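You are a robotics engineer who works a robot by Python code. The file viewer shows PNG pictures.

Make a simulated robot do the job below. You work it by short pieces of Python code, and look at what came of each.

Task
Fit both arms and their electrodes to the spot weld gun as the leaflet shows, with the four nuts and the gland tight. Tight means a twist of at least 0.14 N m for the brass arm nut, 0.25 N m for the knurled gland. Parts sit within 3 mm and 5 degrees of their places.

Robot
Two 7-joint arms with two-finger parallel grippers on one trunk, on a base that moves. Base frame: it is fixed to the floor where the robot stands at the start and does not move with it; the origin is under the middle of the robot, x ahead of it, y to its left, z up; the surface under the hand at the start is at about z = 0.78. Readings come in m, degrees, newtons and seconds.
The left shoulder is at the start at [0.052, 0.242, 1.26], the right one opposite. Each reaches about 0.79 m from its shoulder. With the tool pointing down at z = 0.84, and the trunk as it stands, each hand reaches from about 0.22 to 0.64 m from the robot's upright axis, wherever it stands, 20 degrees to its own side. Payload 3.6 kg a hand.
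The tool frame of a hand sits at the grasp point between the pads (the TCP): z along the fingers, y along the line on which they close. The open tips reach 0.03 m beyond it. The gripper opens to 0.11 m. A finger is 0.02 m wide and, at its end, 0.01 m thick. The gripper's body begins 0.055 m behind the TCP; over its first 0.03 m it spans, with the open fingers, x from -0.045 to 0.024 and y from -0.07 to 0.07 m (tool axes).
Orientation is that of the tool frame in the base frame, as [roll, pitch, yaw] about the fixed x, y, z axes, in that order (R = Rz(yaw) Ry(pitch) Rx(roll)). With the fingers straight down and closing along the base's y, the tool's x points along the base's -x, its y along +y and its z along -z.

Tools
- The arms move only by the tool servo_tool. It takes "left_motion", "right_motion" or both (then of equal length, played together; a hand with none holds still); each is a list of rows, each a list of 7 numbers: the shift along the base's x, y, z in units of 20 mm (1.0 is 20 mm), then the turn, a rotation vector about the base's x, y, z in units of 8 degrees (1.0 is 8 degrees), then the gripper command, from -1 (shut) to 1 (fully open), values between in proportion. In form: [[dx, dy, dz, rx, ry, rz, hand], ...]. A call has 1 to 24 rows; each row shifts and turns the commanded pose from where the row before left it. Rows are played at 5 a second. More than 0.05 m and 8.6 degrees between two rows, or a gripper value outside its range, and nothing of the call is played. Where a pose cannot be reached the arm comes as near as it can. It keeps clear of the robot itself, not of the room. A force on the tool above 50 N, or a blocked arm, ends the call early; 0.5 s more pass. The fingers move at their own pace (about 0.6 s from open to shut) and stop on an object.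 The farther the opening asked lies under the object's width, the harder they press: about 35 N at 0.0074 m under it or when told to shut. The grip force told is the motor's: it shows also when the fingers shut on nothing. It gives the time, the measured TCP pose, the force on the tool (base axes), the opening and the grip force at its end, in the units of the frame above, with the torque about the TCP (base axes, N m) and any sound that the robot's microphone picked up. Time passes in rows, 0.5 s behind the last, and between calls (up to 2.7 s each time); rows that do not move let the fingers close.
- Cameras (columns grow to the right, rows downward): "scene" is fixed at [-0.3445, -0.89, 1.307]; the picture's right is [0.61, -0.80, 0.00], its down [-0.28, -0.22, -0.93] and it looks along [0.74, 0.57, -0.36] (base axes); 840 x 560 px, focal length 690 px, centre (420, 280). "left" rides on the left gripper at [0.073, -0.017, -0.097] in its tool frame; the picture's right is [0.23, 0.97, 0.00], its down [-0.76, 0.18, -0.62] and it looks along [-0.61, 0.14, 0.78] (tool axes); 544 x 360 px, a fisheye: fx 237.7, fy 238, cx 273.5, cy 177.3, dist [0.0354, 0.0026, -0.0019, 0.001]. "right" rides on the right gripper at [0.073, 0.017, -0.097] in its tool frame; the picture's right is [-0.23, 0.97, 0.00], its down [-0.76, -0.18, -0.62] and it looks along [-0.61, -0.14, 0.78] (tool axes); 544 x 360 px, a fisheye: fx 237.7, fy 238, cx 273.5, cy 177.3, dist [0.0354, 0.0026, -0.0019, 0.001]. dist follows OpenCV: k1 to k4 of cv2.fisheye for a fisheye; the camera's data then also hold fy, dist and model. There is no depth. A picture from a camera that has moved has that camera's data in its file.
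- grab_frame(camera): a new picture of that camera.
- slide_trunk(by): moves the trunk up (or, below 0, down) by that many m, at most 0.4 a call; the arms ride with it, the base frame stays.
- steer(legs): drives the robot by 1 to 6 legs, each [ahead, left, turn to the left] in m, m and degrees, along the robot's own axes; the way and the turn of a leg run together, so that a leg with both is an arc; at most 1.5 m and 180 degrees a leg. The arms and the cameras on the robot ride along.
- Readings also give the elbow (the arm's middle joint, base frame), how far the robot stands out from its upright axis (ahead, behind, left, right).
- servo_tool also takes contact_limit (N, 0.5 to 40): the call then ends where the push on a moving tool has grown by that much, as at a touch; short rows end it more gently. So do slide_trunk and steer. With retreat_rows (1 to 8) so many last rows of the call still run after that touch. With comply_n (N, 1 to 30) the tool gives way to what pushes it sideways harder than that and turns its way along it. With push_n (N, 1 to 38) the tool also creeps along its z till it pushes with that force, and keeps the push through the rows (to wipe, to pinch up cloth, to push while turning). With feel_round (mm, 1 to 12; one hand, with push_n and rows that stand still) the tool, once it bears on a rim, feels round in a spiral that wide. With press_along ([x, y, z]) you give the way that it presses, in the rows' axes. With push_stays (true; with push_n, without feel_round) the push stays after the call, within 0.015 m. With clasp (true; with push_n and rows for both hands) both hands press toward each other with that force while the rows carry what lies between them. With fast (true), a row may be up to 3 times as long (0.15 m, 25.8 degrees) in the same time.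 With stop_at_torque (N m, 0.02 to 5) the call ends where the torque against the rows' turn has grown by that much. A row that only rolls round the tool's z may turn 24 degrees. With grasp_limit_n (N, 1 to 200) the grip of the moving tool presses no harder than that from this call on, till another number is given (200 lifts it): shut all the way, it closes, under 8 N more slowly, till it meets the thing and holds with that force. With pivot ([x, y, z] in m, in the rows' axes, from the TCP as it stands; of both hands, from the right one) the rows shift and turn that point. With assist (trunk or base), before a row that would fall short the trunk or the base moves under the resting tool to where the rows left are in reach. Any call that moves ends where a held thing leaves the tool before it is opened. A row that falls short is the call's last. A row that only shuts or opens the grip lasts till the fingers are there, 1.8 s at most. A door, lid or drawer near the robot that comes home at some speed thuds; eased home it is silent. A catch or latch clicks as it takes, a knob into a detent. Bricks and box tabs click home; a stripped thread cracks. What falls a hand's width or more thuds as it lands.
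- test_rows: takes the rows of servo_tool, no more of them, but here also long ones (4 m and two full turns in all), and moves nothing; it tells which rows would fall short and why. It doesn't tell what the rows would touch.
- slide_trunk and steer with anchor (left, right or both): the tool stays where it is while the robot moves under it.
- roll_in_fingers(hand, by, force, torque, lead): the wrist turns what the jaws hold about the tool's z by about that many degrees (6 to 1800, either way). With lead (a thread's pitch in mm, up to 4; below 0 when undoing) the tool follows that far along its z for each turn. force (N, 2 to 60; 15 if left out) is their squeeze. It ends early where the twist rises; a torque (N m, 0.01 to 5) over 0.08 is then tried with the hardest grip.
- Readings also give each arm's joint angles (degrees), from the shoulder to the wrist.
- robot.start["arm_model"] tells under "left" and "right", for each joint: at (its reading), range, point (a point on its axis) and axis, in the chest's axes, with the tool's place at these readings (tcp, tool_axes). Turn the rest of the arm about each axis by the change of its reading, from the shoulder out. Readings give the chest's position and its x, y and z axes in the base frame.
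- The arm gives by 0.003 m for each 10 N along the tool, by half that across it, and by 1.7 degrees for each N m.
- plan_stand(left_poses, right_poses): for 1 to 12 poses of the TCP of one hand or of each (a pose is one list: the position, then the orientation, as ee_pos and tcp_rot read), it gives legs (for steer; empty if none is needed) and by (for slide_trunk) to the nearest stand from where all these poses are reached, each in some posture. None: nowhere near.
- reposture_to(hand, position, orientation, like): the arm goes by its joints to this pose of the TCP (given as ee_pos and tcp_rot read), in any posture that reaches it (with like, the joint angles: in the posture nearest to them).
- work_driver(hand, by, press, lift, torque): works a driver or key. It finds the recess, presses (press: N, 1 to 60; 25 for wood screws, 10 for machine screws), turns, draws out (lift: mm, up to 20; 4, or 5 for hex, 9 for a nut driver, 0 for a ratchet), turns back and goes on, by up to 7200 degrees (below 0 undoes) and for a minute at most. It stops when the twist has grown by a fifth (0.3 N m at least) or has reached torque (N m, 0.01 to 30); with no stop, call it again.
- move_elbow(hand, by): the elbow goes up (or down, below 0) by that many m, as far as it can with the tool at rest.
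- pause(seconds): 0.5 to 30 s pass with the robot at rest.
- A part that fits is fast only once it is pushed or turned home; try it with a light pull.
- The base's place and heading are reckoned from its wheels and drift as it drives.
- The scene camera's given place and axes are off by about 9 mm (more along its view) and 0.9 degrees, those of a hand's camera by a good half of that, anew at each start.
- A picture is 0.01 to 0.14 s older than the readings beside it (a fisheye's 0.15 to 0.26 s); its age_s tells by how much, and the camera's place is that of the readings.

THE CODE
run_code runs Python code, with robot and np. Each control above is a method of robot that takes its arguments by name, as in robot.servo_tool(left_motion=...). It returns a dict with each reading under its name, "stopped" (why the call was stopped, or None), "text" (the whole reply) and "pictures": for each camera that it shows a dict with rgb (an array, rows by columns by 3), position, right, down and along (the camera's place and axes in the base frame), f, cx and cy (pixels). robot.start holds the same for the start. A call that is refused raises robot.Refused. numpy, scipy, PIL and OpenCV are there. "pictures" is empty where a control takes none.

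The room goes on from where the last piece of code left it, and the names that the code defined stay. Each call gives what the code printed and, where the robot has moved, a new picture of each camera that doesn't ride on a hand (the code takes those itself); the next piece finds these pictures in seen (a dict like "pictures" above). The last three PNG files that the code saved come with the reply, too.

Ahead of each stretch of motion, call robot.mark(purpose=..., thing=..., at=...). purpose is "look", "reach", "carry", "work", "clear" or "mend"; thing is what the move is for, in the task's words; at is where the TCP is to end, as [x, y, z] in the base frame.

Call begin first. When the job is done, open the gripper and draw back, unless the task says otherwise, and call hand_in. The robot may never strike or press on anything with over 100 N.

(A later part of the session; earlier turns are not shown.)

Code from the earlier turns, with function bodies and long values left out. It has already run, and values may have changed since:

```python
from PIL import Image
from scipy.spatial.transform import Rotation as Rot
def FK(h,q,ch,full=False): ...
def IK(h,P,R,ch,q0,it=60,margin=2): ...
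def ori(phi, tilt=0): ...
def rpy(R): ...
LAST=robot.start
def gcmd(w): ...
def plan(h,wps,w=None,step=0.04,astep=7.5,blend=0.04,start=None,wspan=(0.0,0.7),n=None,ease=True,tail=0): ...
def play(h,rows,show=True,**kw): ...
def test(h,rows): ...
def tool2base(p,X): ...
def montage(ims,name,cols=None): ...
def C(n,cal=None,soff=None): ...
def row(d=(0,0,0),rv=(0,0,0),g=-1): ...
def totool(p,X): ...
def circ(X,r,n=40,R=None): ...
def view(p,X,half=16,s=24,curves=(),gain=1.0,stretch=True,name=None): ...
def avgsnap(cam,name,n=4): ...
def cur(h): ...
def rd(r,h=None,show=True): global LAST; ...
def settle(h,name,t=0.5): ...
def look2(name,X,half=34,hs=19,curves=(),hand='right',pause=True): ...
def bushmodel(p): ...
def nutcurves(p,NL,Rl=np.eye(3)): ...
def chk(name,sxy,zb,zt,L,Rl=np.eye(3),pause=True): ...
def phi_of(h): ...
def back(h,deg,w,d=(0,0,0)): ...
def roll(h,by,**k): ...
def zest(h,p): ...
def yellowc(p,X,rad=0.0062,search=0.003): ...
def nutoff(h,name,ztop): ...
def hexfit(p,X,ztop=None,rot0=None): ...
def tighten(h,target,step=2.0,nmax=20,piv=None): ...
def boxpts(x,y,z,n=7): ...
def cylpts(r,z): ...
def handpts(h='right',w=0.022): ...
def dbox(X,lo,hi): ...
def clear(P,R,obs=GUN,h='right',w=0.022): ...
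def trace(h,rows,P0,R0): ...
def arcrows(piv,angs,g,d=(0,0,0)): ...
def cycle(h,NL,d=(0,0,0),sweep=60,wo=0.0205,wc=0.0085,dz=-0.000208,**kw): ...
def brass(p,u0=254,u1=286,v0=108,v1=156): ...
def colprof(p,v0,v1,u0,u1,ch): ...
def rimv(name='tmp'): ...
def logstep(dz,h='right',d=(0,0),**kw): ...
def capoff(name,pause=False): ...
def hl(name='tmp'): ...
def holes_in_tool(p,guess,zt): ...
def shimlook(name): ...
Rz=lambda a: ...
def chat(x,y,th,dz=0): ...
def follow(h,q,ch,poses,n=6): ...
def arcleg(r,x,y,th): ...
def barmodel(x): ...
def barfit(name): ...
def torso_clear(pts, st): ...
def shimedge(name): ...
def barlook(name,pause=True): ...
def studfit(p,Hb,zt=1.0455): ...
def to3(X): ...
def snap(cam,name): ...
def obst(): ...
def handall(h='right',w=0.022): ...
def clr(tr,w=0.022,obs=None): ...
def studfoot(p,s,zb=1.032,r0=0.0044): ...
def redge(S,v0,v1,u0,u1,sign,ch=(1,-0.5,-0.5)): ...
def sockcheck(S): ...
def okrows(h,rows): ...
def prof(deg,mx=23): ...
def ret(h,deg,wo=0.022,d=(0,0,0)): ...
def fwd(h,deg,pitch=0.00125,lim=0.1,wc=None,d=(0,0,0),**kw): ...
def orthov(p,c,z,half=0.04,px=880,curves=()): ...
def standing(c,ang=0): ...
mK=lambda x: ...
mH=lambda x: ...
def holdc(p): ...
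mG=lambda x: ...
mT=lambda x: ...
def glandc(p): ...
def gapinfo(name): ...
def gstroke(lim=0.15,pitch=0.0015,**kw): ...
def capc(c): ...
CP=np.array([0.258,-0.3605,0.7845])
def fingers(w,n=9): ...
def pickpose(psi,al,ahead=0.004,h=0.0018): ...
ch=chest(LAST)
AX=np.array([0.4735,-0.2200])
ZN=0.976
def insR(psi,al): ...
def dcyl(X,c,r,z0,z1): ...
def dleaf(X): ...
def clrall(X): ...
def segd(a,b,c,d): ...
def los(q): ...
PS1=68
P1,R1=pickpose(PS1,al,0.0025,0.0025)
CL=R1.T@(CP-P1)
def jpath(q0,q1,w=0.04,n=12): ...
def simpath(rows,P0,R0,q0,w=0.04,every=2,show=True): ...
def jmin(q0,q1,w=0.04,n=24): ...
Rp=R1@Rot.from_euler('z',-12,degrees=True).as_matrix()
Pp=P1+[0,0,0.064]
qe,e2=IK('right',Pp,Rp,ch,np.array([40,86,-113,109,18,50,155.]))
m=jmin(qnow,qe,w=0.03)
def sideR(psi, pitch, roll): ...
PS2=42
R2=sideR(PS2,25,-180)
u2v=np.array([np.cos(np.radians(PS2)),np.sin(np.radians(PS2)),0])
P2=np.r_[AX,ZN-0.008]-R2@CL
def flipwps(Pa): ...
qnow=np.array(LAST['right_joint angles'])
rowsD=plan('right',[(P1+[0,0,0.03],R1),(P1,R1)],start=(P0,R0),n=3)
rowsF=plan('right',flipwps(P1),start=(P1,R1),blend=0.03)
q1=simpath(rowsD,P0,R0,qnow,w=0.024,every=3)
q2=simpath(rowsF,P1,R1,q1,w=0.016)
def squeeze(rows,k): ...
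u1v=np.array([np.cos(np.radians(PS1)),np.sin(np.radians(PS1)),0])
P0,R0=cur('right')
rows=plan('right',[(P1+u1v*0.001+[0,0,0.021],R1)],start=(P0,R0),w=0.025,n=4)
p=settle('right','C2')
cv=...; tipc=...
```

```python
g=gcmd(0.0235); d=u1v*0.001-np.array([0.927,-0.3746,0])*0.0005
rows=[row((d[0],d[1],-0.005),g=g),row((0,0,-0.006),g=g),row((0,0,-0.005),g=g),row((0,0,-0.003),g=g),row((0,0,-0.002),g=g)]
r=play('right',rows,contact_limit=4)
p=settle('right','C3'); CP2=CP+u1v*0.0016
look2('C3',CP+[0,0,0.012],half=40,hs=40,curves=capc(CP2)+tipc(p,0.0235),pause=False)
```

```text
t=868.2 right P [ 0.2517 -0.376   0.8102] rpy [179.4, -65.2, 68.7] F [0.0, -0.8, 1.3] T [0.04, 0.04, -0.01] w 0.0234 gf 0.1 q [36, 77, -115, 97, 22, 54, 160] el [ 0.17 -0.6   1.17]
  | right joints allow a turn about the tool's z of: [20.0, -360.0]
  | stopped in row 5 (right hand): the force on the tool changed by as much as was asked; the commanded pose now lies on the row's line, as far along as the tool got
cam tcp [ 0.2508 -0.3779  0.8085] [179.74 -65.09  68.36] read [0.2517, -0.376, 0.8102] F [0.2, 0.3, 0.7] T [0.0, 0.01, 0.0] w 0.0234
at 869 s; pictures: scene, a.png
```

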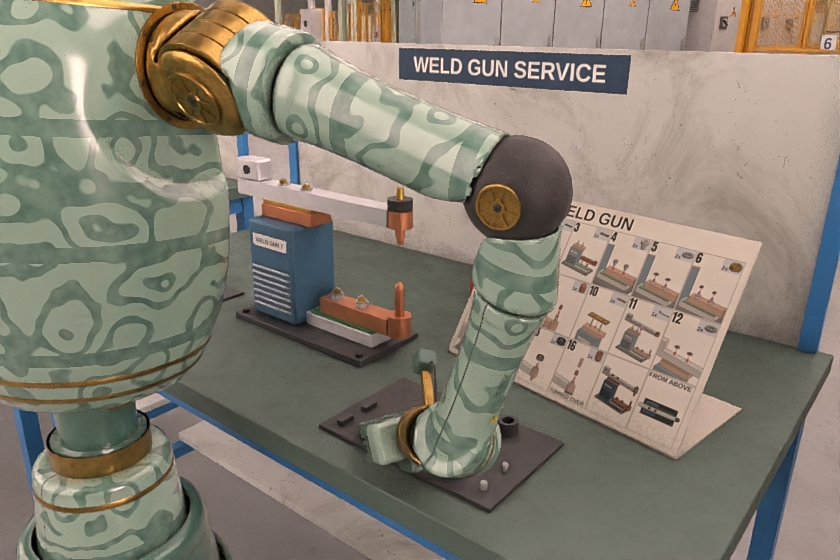

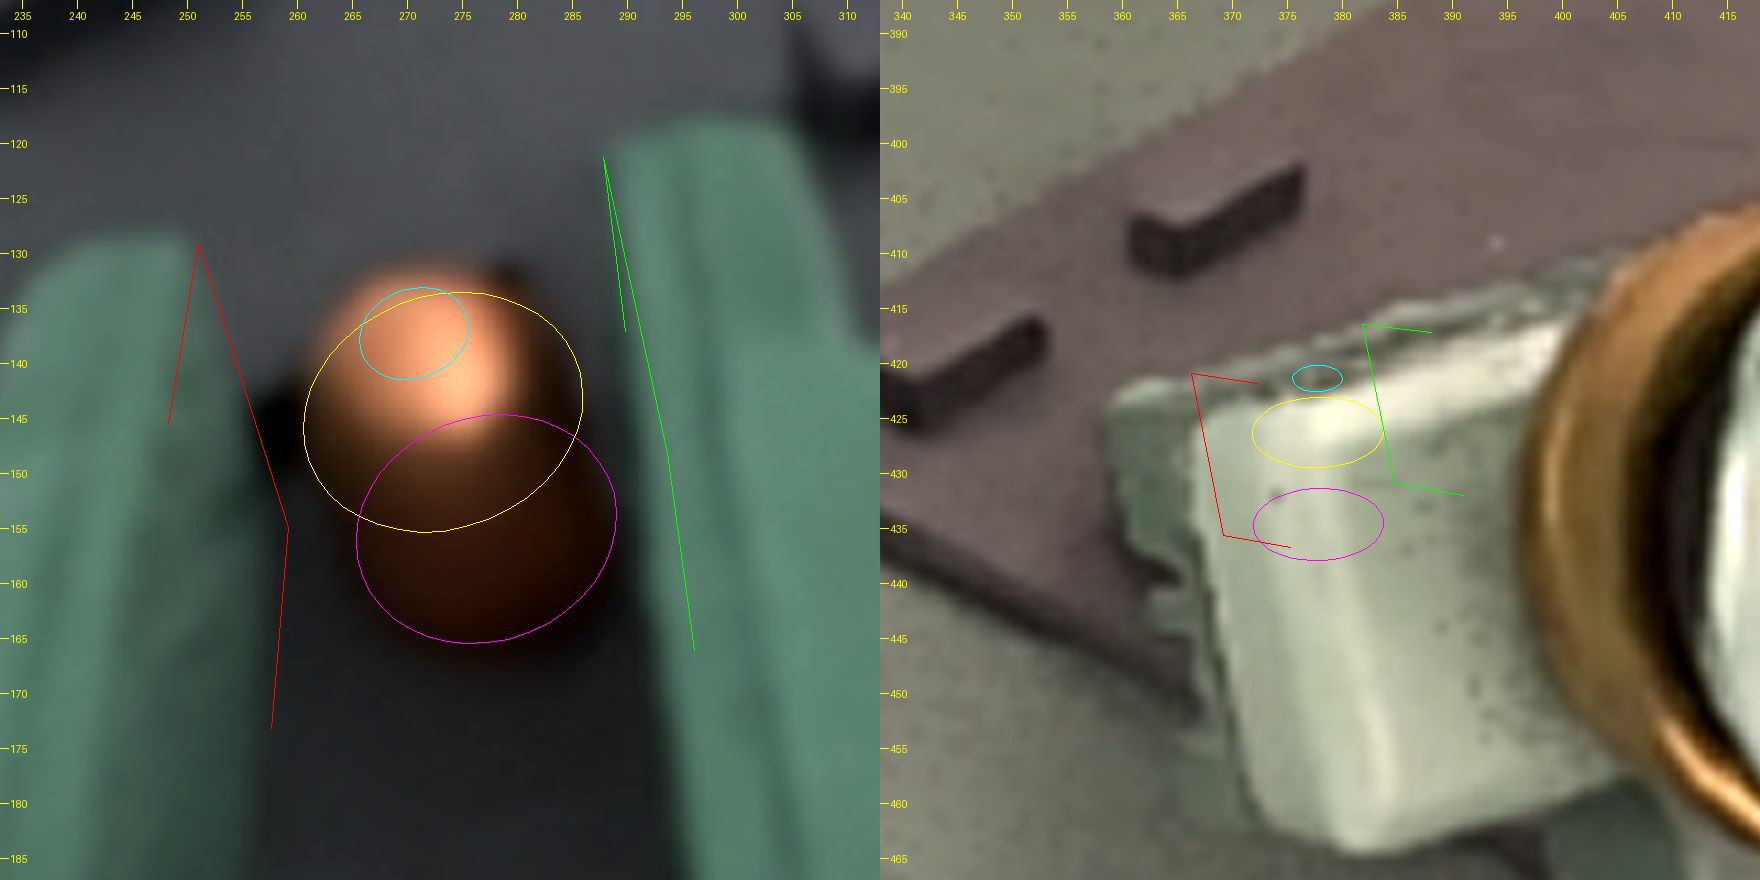

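```python
r=play('right',[row((0,0,0.0004),g=-1),row(g=-1)],grasp_limit_n=200)
p=settle('right','C4')
look2('C4',CP+[0,0,0.012],half=40,hs=40,curves=capc(CP2)+tipc(p,0.016),pause=False)
print(totool(p,CP2))
```

```text
t=869.5 right P [ 0.2512 -0.3761  0.8102] rpy [179.4, -65.1, 68.7] F [-0.2, 0.2, 0.0] T [-0.01, 0.02, 0.0] w 0.0148 gf 35.1 q [36, 77, -115, 97, 22, 54, 160] el [ 0.17 -0.6   1.17]
  | right joints allow a turn about the tool's z of: [20.0, -360.0]
cam tcp [ 0.2505 -0.3779  0.8085] [179.77 -65.09  68.34] read [0.2514, -0.376, 0.8102] F [0.1, -1.2, 0.0] T [0.0, -0.03, -0.01] w 0.0148
[-0.01312009  0.00045242  0.02873404]
at 870 s; pictures: scene, a.png
```

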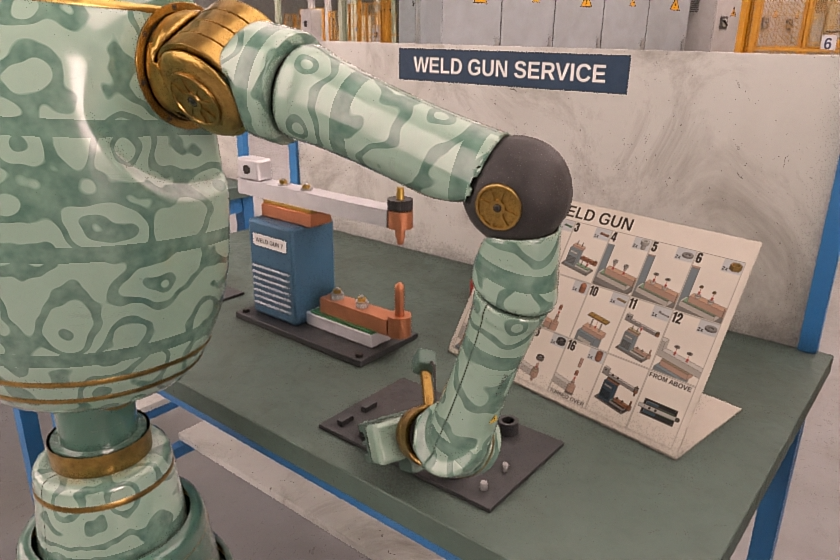

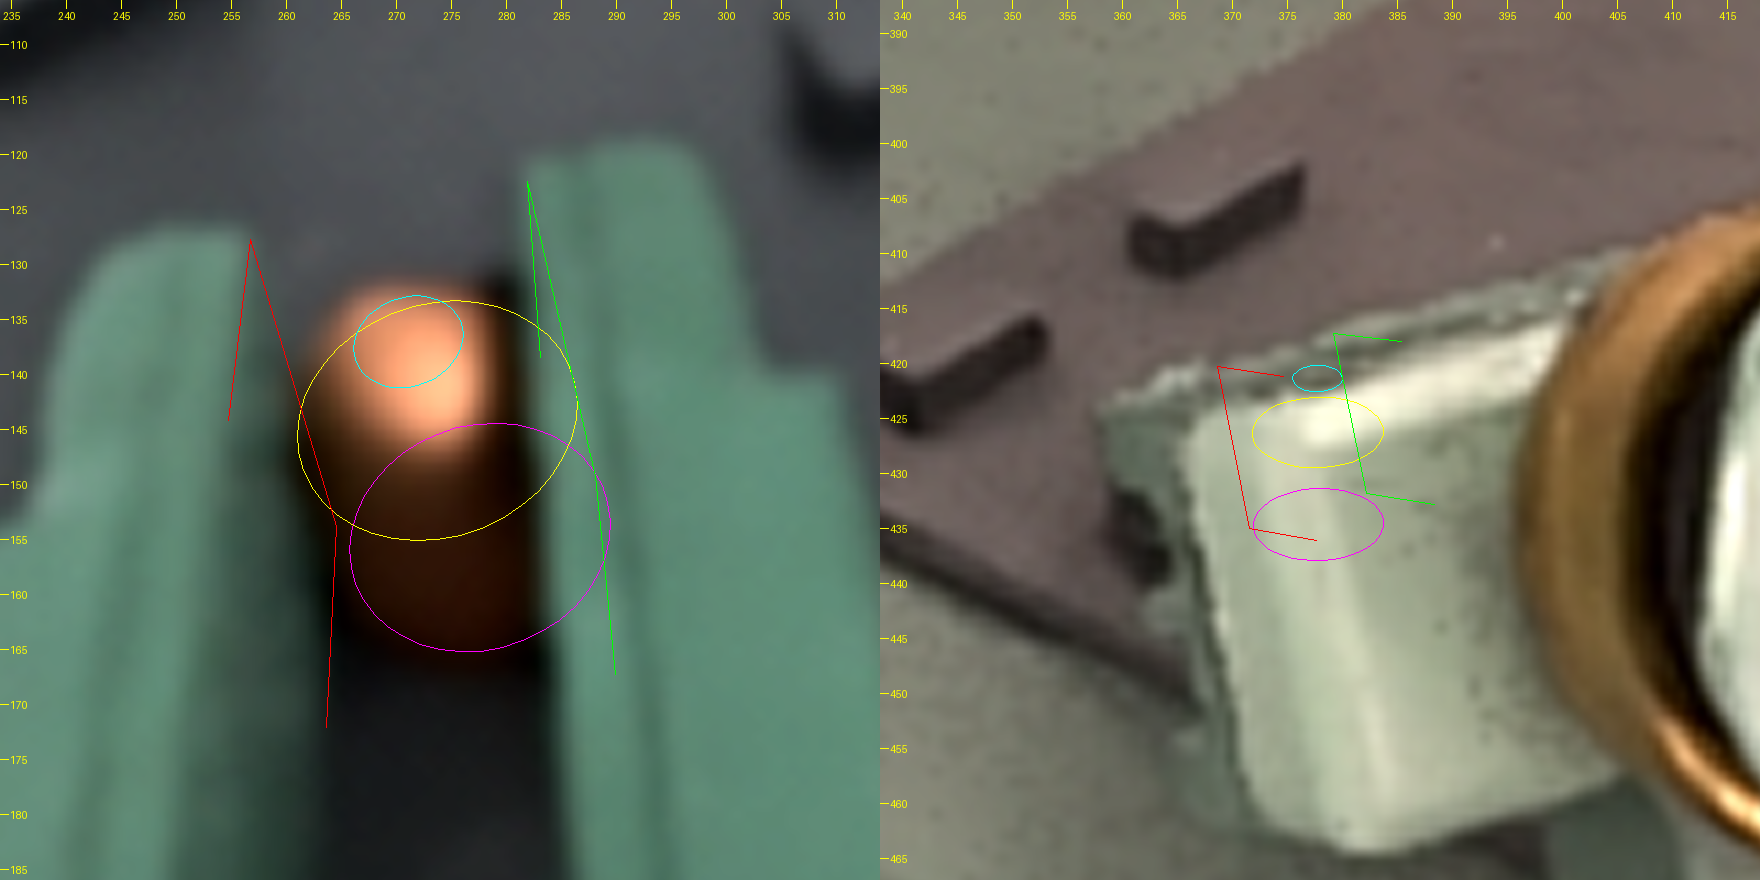

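```python
p=C('C4'); Rc=p['tcp'][1]; CL=np.array([-0.0134,0,0.0283]); CA=Rc.T@np.array([0,0,1.]); print(CA)
S=C('S8'); qn=np.array(LAST['right_joint angles']); P,R,pts,ax=FK('right',qn,ch,True); print(pts[5],pts[6],P,p['tcp'][0])
Wc=tool2base(p,np.array([0,0,-0.19]))
def sph(c,r):
    a=np.cross(c-S['position'],[0,0,1]); a/=np.linalg.norm(a); b=np.cross(a,c-S['position']); b/=np.linalg.norm(b); t=np.linspace(0,2*np.pi,40)[:,None]; return c+r*(np.cos(t)*a+np.sin(t)*b)
view(S,Wc,half=90,s=5,curves=[sph(Wc,0.003),sph(Wc,0.05),sph(Wc,0.04),circ(tool2base(p,np.array([0,0,-0.24])),0.052,R=Rc)],name='a.png',stretch=False)
```

```text
[ 0.90693703  0.00172012 -0.42126269]
[ 0.18668144 -0.53657555  0.89049617] [ 0.2053213  -0.49029848  0.86727898] [ 0.2509903  -0.37675651  0.81042526] [ 0.25049097 -0.37788715  0.8085029 ]
at 870 s; pictures: a.png
```

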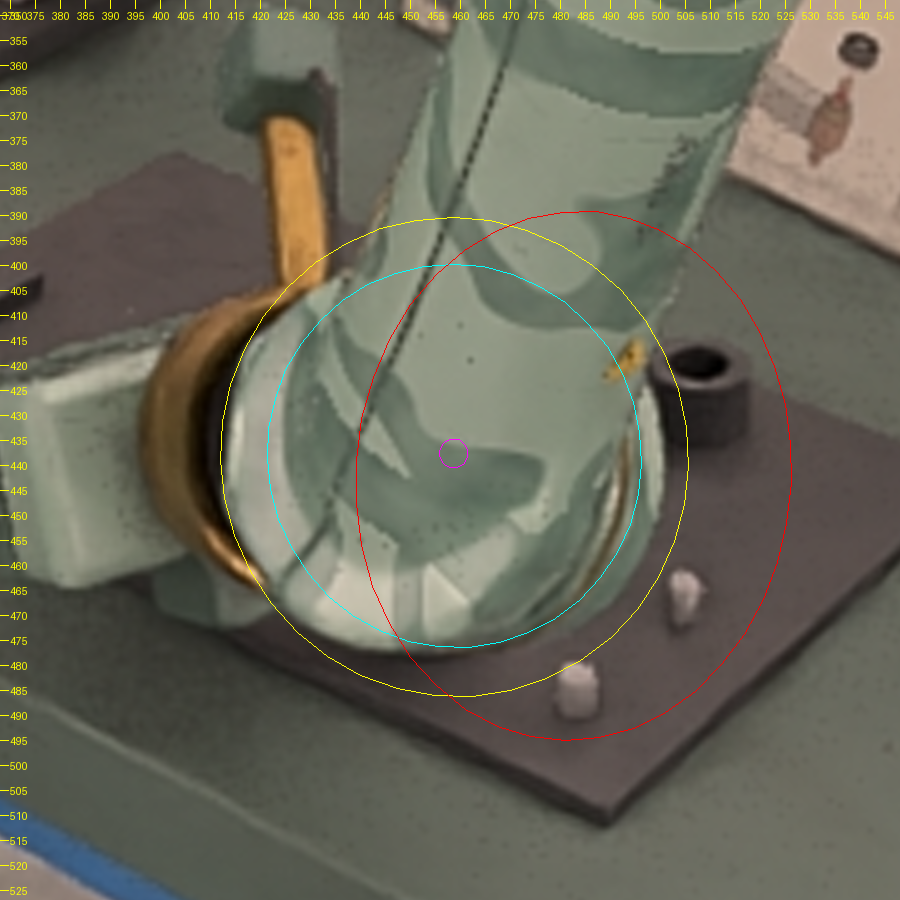

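```python
PS2=46; R2=sideR(PS2,24.9,-180); print(R2@CA); u2v=np.array([np.cos(np.radians(PS2)),np.sin(np.radians(PS2)),0])
AX=np.array([0.4735,-0.2200])
P2=np.r_[AX,ZN-0.008]-R2@CL+[0.0005,0.0005,0.0007]
P0,R0=cur('right'); qnow=np.array(LAST['right_joint angles'])
wps=[(P0+[0,0,0.05],R0),(np.array([0.31,-0.36,0.915]),sideR(61,-10,-55)),(np.array([0.362,-0.325,0.95]),sideR(54,8,-125)),(P2-u2v*0.045+[0,0,0.002],R2),(P2,R2)]
rowsF=plan('right',wps,start=(P0,R0),blend=0.03)
tr=trace('right',rowsF,P0,R0)
H=handall('right',0.016); H=H[H[:,2]>-0.16]
rs=np.random.RandomState(0); b=rs.randn(300,3); ball=b/np.linalg.norm(b,axis=1,keepdims=True)*0.052+[0,0,-0.19]; H=np.concatenate([H,ball])
print([ (min(c.values()),min(c,key=c.get)) for c in [clrall(H@R.T+P) for P,R in tr]])
print([(P+R@CL).round(3).tolist() for P,R in tr[-7:]])
print(len(rowsF)); ok=okrows('right',rowsF)
```

```text
[-0.0014116   0.00101447 -0.99999849]
[(0.001, 'tray'), (0.01, 'tray'), (0.037, 'tray'), (0.051, 'tray'), (0.057, 'tray'), (0.061, 'tray'), (0.066, 'tray'), (0.07, 'tray'), (0.068, 'tray'), (0.069, 'tray'), (0.07, 'tray'), (0.071, 'tray'), (0.073, 'tray'), (0.075, 'tray'), (0.077, 'tray'), (0.08, 'tray'), (0.08, 'tray'), (0.078, 'tray'), (0.074, 'tray'), (0.069, 'tray'), (0.065, 'tray'), (0.061, 'tray'), (0.053, 'tray'), (0.043, 'tray'), (0.033, 'tray'), (0.028, 'tray'), (0.025, 'tray'), (0.02, 'tray'), (0.017, 'tray'), (0.016, 'tray'), (0.015, 'tray')]
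[[0.418, -0.28, 0.968], [0.425, -0.273, 0.969], [0.431, -0.266, 0.97], [0.436, -0.259, 0.97], [0.445, -0.249, 0.97], [0.465, -0.229, 0.969], [0.474, -0.219, 0.969]]
30
TEST 15 every row is in reach
at 870 s; pictures: scene
```

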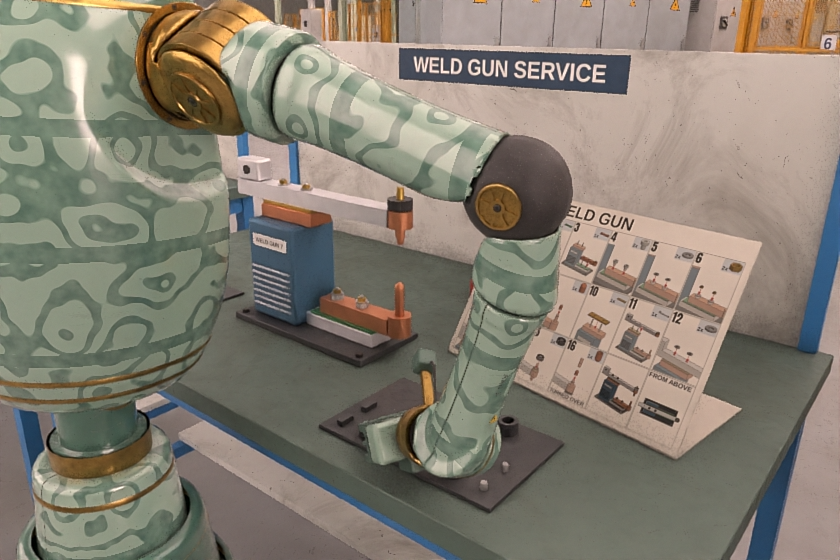

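```python
wps=wps[:3]+[(P2-u2v*0.04,R2)]
rowsF=plan('right',wps,start=(P0,R0),blend=0.03,astep=8.5,n=None)
print(len(rowsF),max(np.linalg.norm(r_[3:6])*8 for r_ in rowsF))
tr=trace('right',rowsF,P0,R0); cm=[min(clrall(H@R.T+P).values()) for P,R in tr]; print(cm)
if okrows('right',rowsF) and min(cm[1:])>0.008:
    robot.mark(purpose='carry',thing='upper electrode cap',at=[float(x) for x in P2])
    k=max(0,len(rowsF)-24)
    if k: r=play('right',rowsF[:k],show=False)
    r=play('right',rowsF[k:])
    p=settle('right','C5')
    def capcv(p):
        R=p['tcp'][1]; a=R@CA; c=tool2base(p,CL); b=np.cross(a,R[:,1]); M=np.stack([R[:,1],b,a],1)
        return [circ(c,0.008,R=M),circ(c+a*0.015,0.008,R=M),circ(c+a*0.0215,0.003,R=M)]
    upc=lambda A:[circ(np.r_[A,0.976],0.0055),circ(np.r_[A,0.986],0.008),circ(np.r_[A,1.005],0.0197)]
    look2('C5',np.r_[AX,0.975]-u2v*0.02,half=64,hs=46,curves=upc(AX)+capcv(p),pause=False)
    Image.fromarray(p['rgb']).resize((1088,720),Image.LANCZOS).save('b.png')
```

```text
26 8.210883967382511
[0.001, 0.01, 0.037, 0.051, 0.058, 0.063, 0.068, 0.068, 0.068, 0.07, 0.071, 0.073, 0.075, 0.078, 0.081, 0.08, 0.075, 0.07, 0.065, 0.061, 0.05, 0.039, 0.03, 0.026, 0.02, 0.016, 0.015]
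TEST 13 every row is in reach
t=875.9 right P [ 0.4326 -0.2633  0.9467] rpy [-0.1, 65.0, 46.2] F [-0.2, -0.5, -0.3] T [-0.01, 0.01, -0.03] w 0.0148 gf 35.4 q [27, 57, -82, 94, 30, 82, -34] el [ 0.2  -0.55  1.08]
  | right joints allow a turn about the tool's z of: [230.0, -210.0]
cam tcp [ 0.4314 -0.2643  0.9462] [ 0.41 65.08 46.49] read [0.4326, -0.2637, 0.947] F [-0.2, -0.6, -0.2] T [0.01, -0.03, -0.01] w 0.0148
at 876 s; pictures: scene, a.png, b.png
```

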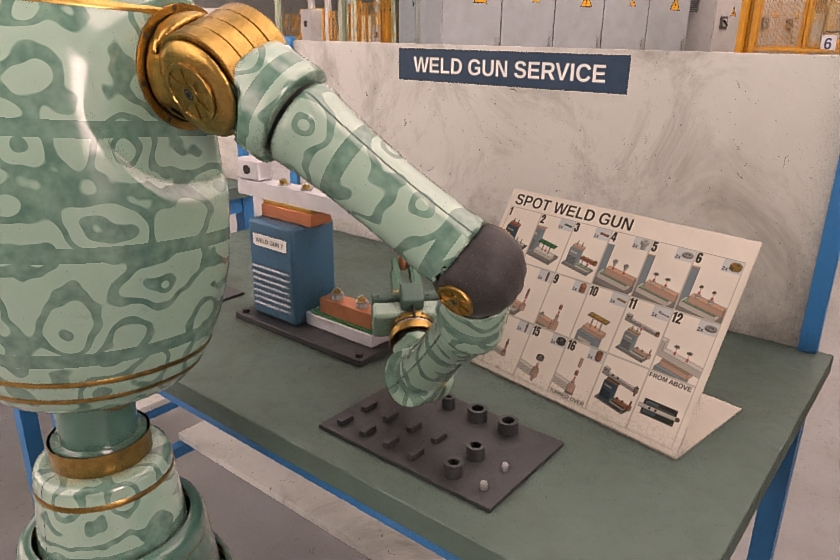

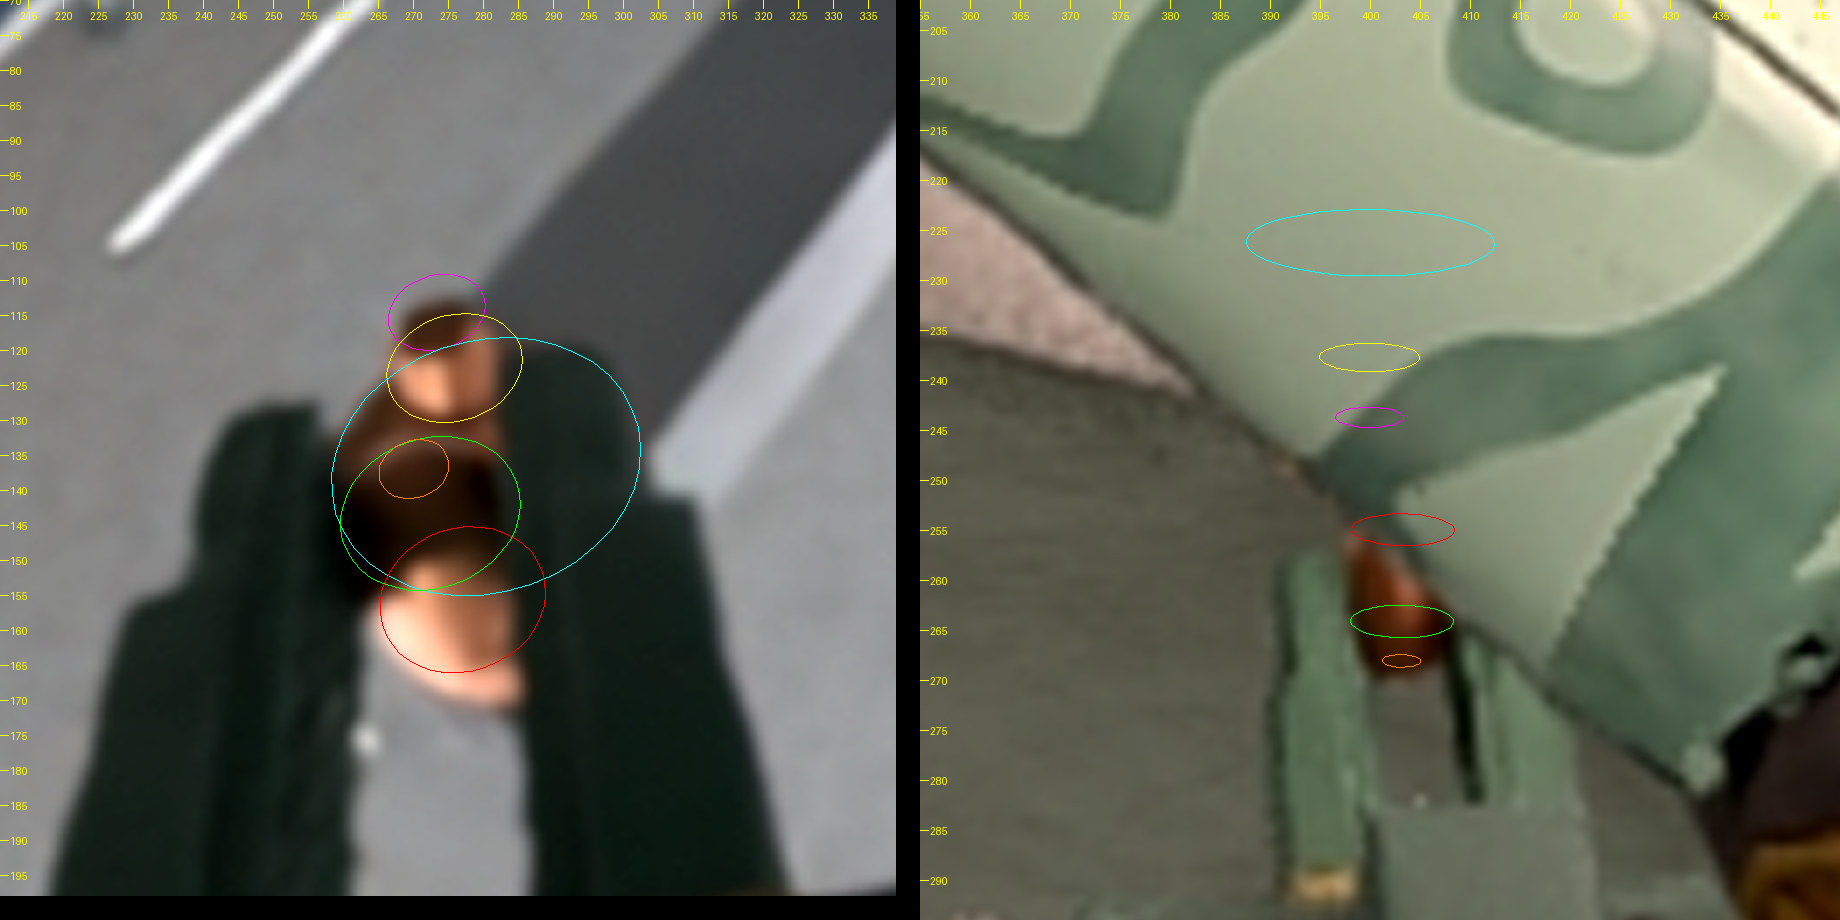

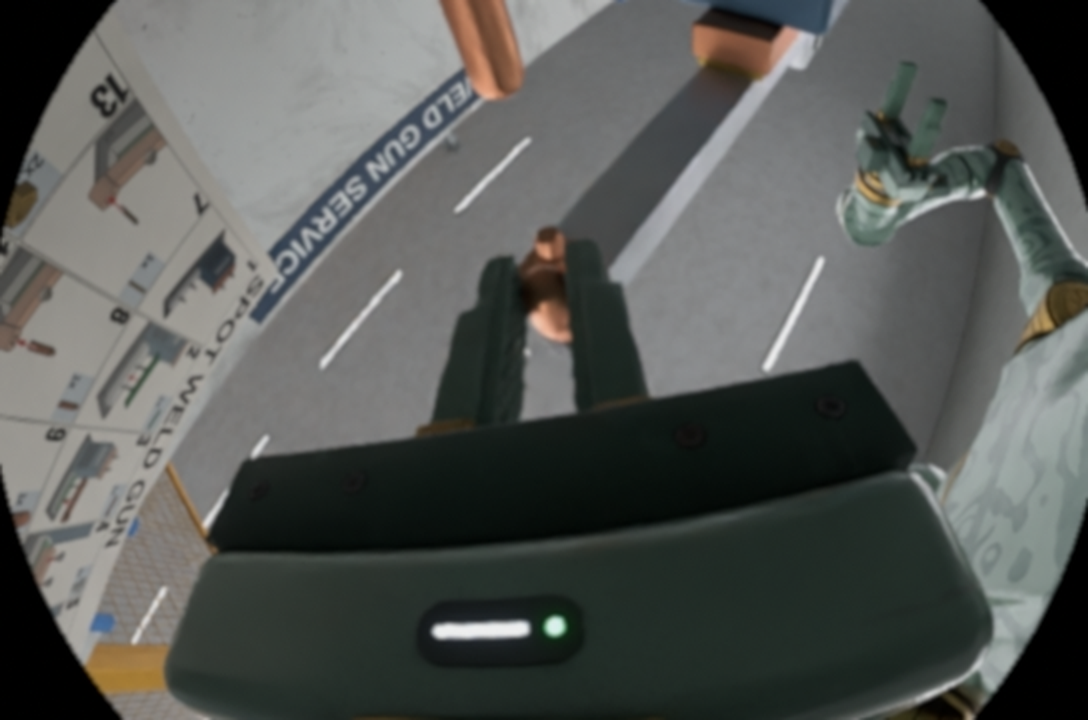

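```python
avgsnap('left','L20'); pl=C('L20'); p=C('C5')
montage([view(pl,np.r_[AX,0.965],half=30,s=15,curves=upc(AX)+capcv(p)),view(p,np.r_[AX,0.975]-u2v*0.012,half=36,s=12)],'a.png')
qnow=np.array(LAST['right_joint angles'])
for q3 in(-140,-130,-120,-110,-100,-85,-60,-45,-35,-25):
    best=None
    q=follow('right',qnow,ch,[(P2,R2)])[-1][0]
    for k in range(60):
        q[2]+=np.clip(q3-q[2],-3,3); q,e=IK('right',P2,R2,ch,q)
    print(q.round(),FK('right',q,ch,True)[2][3].round(3),los(q))
```

```text
[  68.   41. -140.   90.   47.  115.  -59.] [ 0.325 -0.48   1.127] 0.078
[  62.   45. -130.   90.   46.  106.  -54.] [ 0.305 -0.496  1.116] 0.082
[  56.   48. -120.   90.   44.   99.  -49.] [ 0.286 -0.508  1.106] 0.074
[  49.   50. -110.   90.   42.   93.  -45.] [ 0.267 -0.516  1.096] 0.063
[  43.   51. -100.   90.   39.   87.  -41.] [ 0.248 -0.522  1.085] 0.05
[ 32.  52. -85.  90.  35.  79. -34.] [ 0.222 -0.525  1.069] 0.03
[ 16.  48. -60.  90.  23.  68. -21.] [ 0.175 -0.518  1.04 ] 0.012
[  7.  43. -45.  90.  12.  62. -11.] [ 0.145 -0.505  1.02 ] 0.038
[  1.  39. -35.  90.   2.  59.  -2.] [ 0.124 -0.489  1.005] 0.061
[ -3.  33. -25.  90. -10.  57.   8.] [ 0.104 -0.468  0.99 ] 0.085
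at 876 s; pictures: a.png
```

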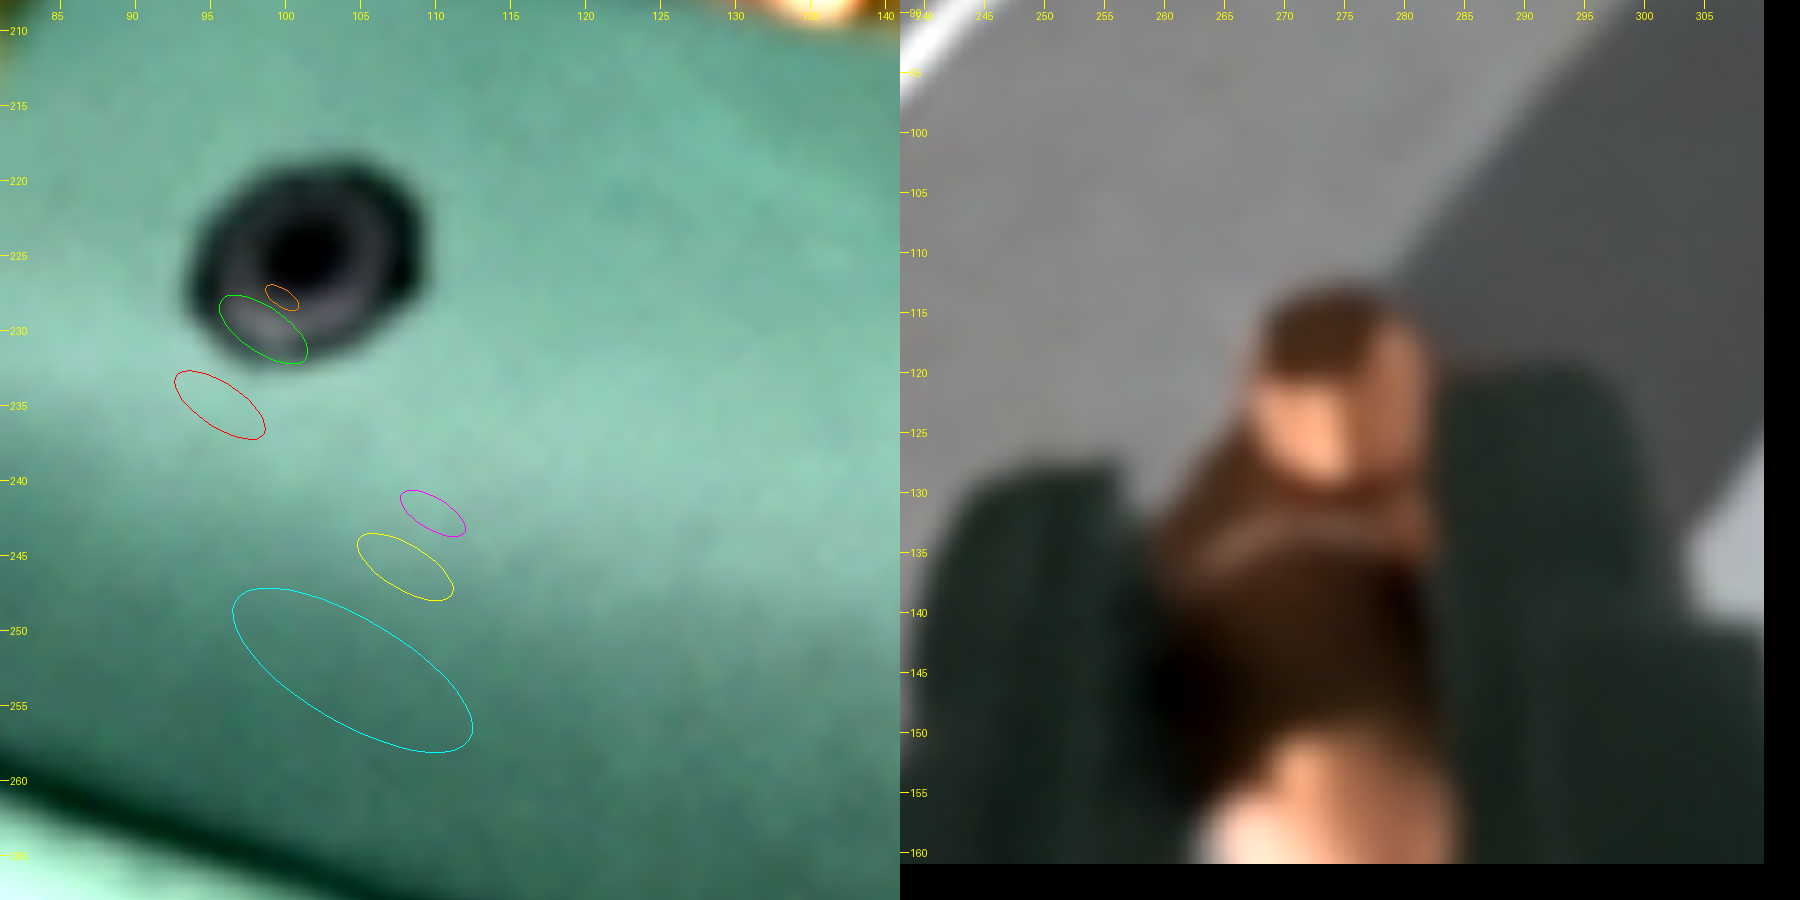

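```python
robot.mark(purpose='look',thing='upper electrode cap',at=[float(x) for x in LAST['right_ee_pos']])
r=robot.move_elbow(hand='right',by=0.035); rd(r,'right')
p=settle('right','C6')
look2('C6',np.r_[AX,0.975]-u2v*0.012,half=40,hs=30,curves=upc(AX)+capcv(p),pause=False)
```

```text
t=877.6 right P [ 0.4309 -0.2641  0.9453] rpy [0.4, 65.0, 46.5] F [-0.6, -0.2, -0.7] T [-0.05, -0.02, 0.01] w 0.0148 gf 34.0 q [53, 54, -120, 94, 39, 102, -50] el [ 0.26 -0.53  1.11]
cam tcp [ 0.4315 -0.2644  0.9461] [ 0.48 65.05 46.54] read [0.431, -0.2638, 0.9456] F [-0.4, -0.1, 0.4] T [-0.02, -0.06, 0.0] w 0.0148
at 878 s; pictures: scene, a.png
```

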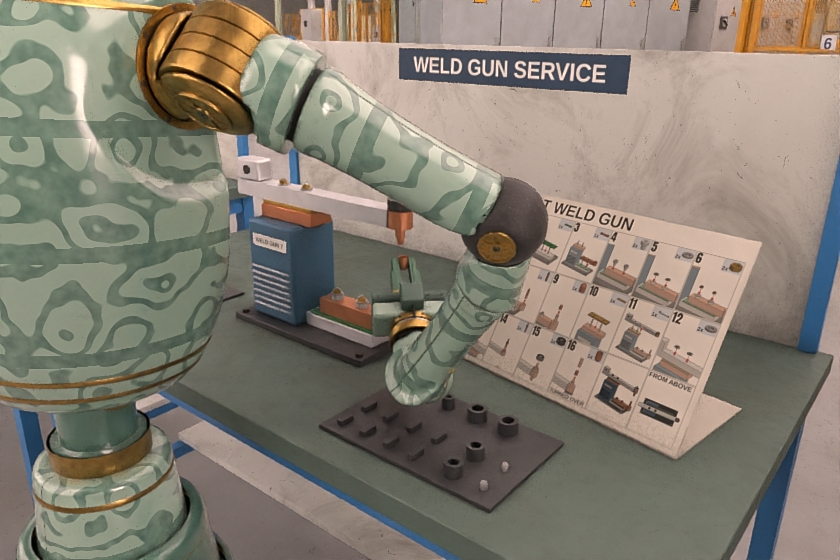

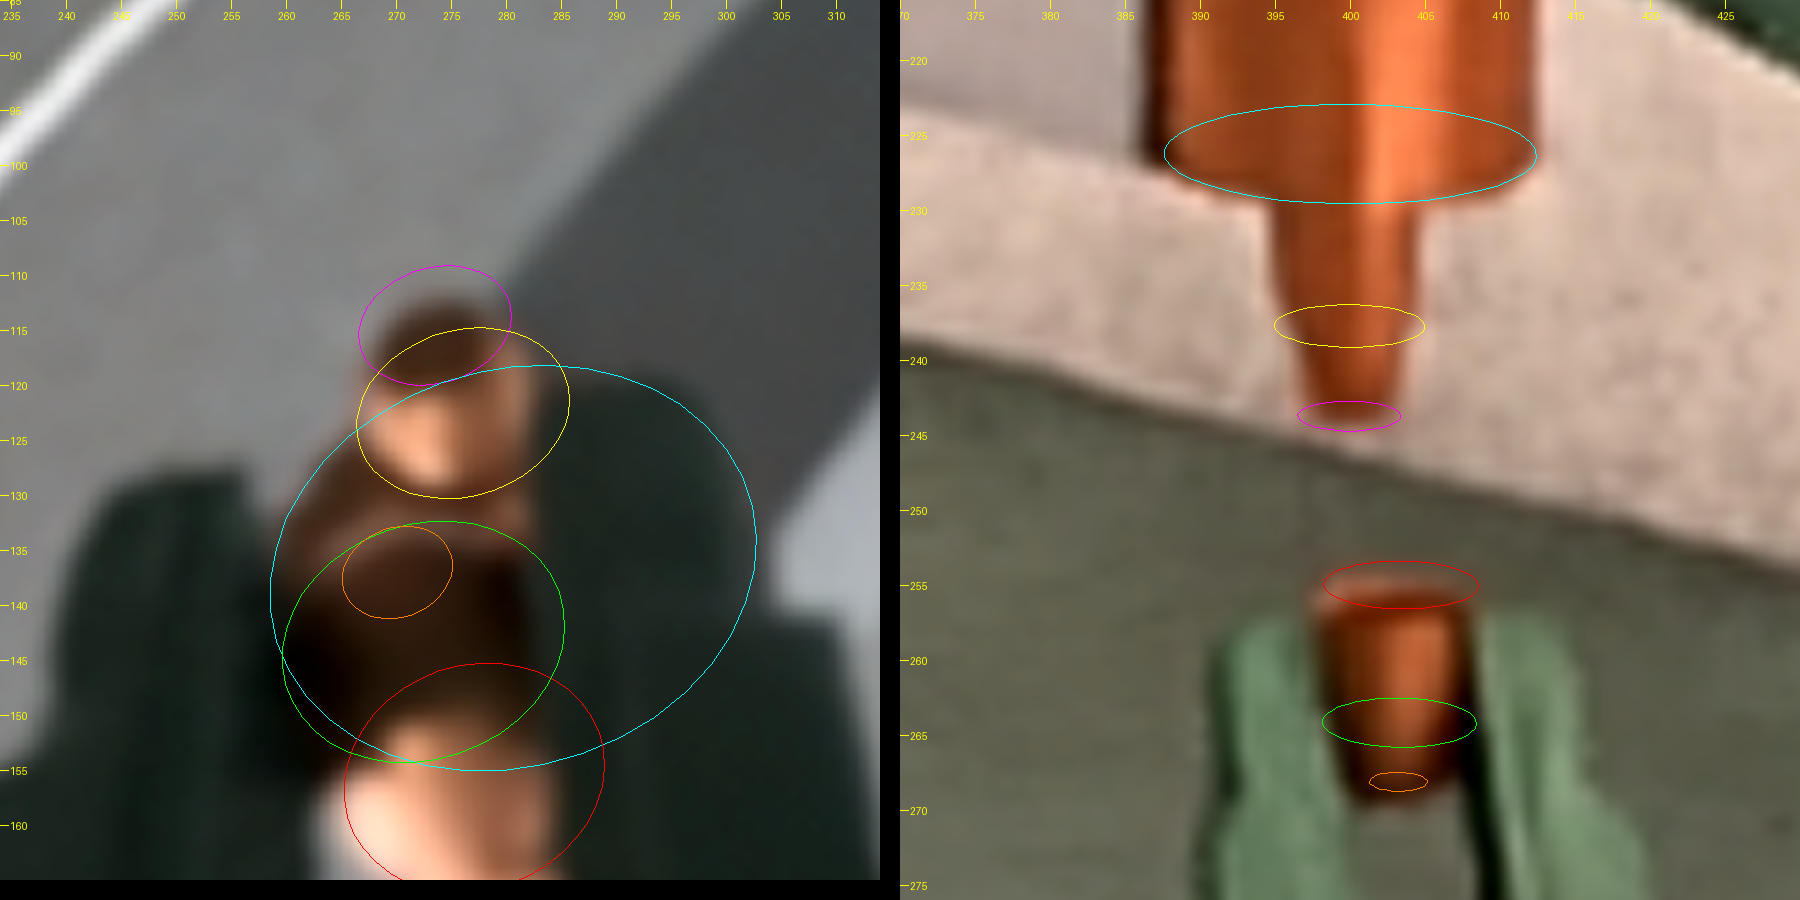

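```python
p=C('C6'); rim=tool2base(p,CL); d=np.r_[AX,0.972]-rim-u2v*0.0005; print(rim,d)
robot.mark(purpose='carry',thing='upper electrode cap',at=[float(x) for x in np.array(LAST['right_ee_pos'])+d])
rows=[row(d*k,g=-1) for k in(0.2,0.35,0.3,0.15)]
if okrows('right',rows): r=play('right',rows)
p=settle('right','C7')
look2('C7',np.r_[AX,0.98],half=40,hs=26,curves=upc(AX)+capcv(p),pause=False); print(tool2base(p,CL))
```

```text
[ 0.44539194 -0.25000736  0.97023224] [0.02776073 0.02964769 0.00176776]
TEST 4 every row is in reach
t=879.3 right P [ 0.4597 -0.2312  0.9482] rpy [0.4, 65.0, 46.5] F [0.5, 0.1, -0.3] T [-0.03, 0.03, 0.02] w 0.0148 gf 35.3 q [55, 49, -118, 91, 44, 97, -48] el [ 0.28 -0.51  1.11]
  | right joints allow a turn about the tool's z of: [230.0, -210.0]
cam tcp [ 0.459  -0.2341  0.9465] [ 0.63 65.07 46.81] read [0.4594, -0.2314, 0.9483] F [-0.3, -0.1, 0.4] T [-0.05, -0.02, 0.01] w 0.0148
[ 0.47294082 -0.21971724  0.97057778]
at 880 s; pictures: scene, a.png
```

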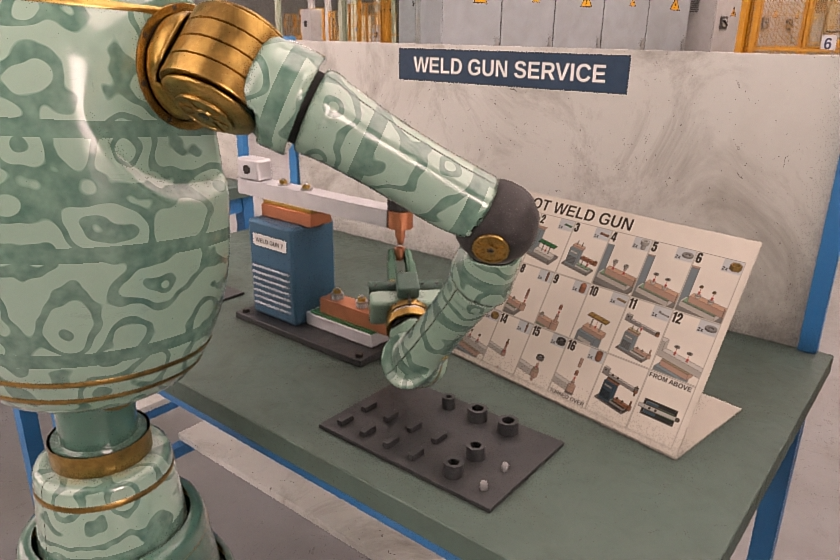

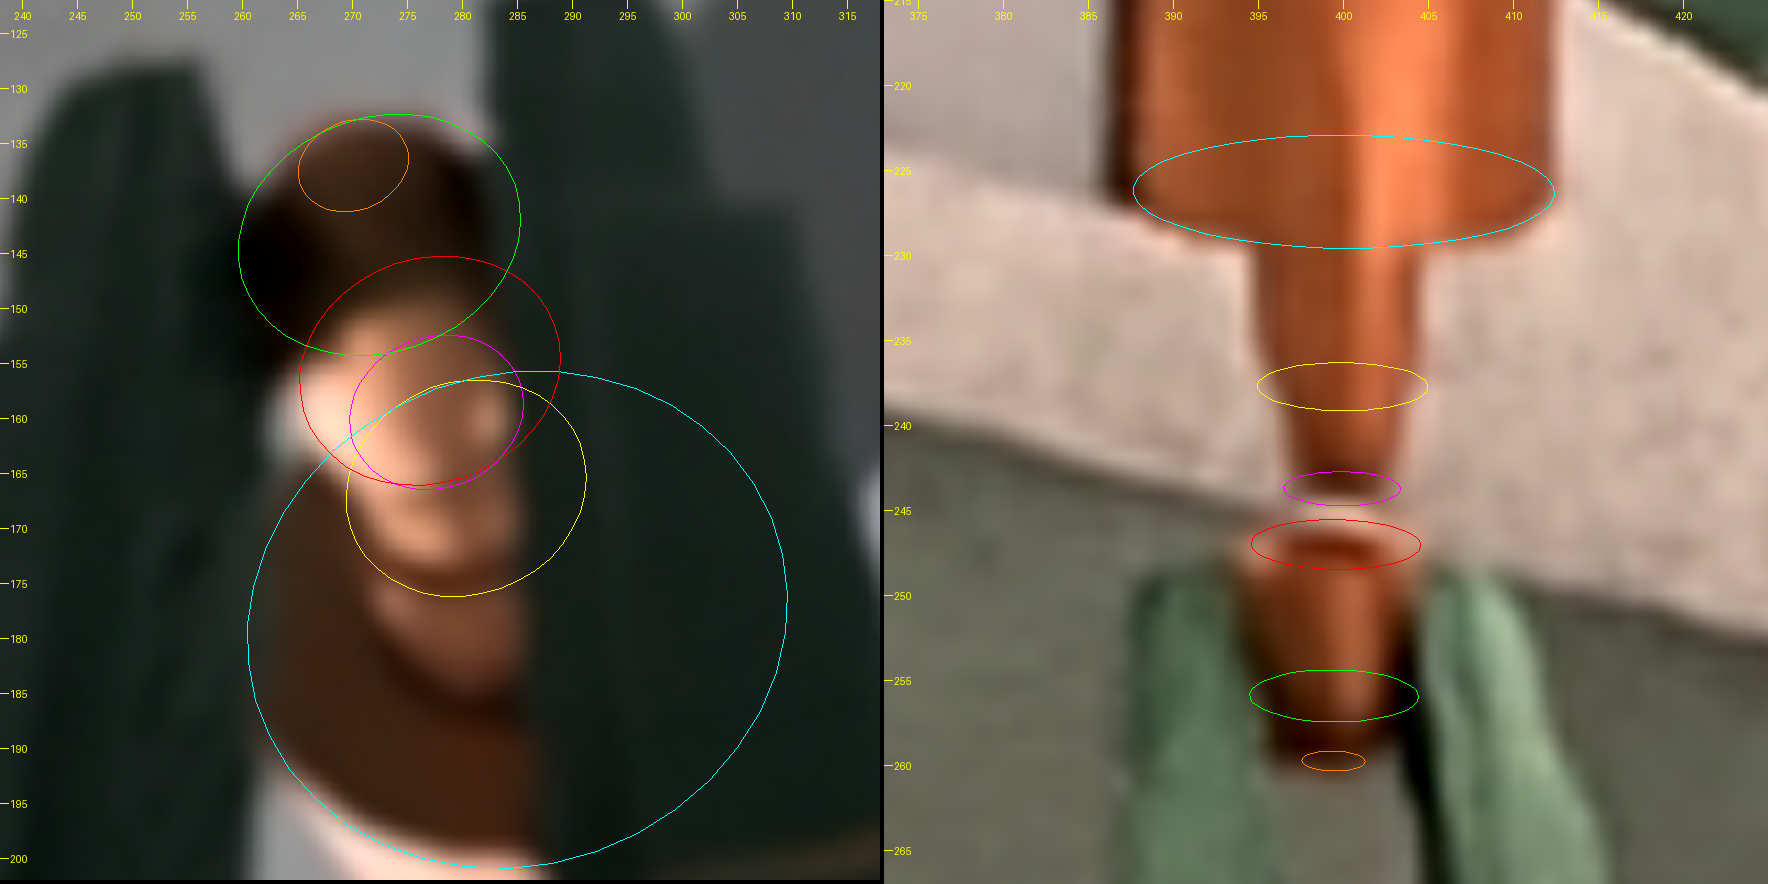

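```python
robot.mark(purpose='work',thing='upper electrode cap',at=[0.460,-0.2325,0.964])
rows=[row((0.0008,-0.0001,0.002),g=-1)]+[row((0,0,0.0015),g=-1)]*7
r=play('right',rows,contact_limit=3)
p=settle('right','C8')
look2('C8',np.r_[AX,0.98],half=40,hs=26,curves=upc(AX)+capcv(p),pause=False); print(tool2base(p,CL))
```

```text
t=881.6 right P [ 0.4615 -0.2334  0.9537] rpy [0.2, 65.0, 46.4] F [0.1, 1.0, -0.7] T [-0.02, 0.04, 0.03] w 0.0148 gf 35.1 q [57, 50, -120, 93, 45, 97, -49] el [ 0.29 -0.51  1.11]
  | right joints allow a turn about the tool's z of: [230.0, -210.0]
  | stopped in row 7 (right hand): the force on the tool changed by as much as was asked; the commanded pose now lies on the row's line, as far along as the tool got
cam tcp [ 0.46   -0.2342  0.9539] [ 0.38 65.2  46.56] read [0.4615, -0.2335, 0.9539] F [0.1, 2.2, -1.3] T [-0.08, 0.02, 0.02] w 0.0148
[ 0.47397665 -0.21976621  0.97794304]
at 882 s; pictures: scene, a.png
```

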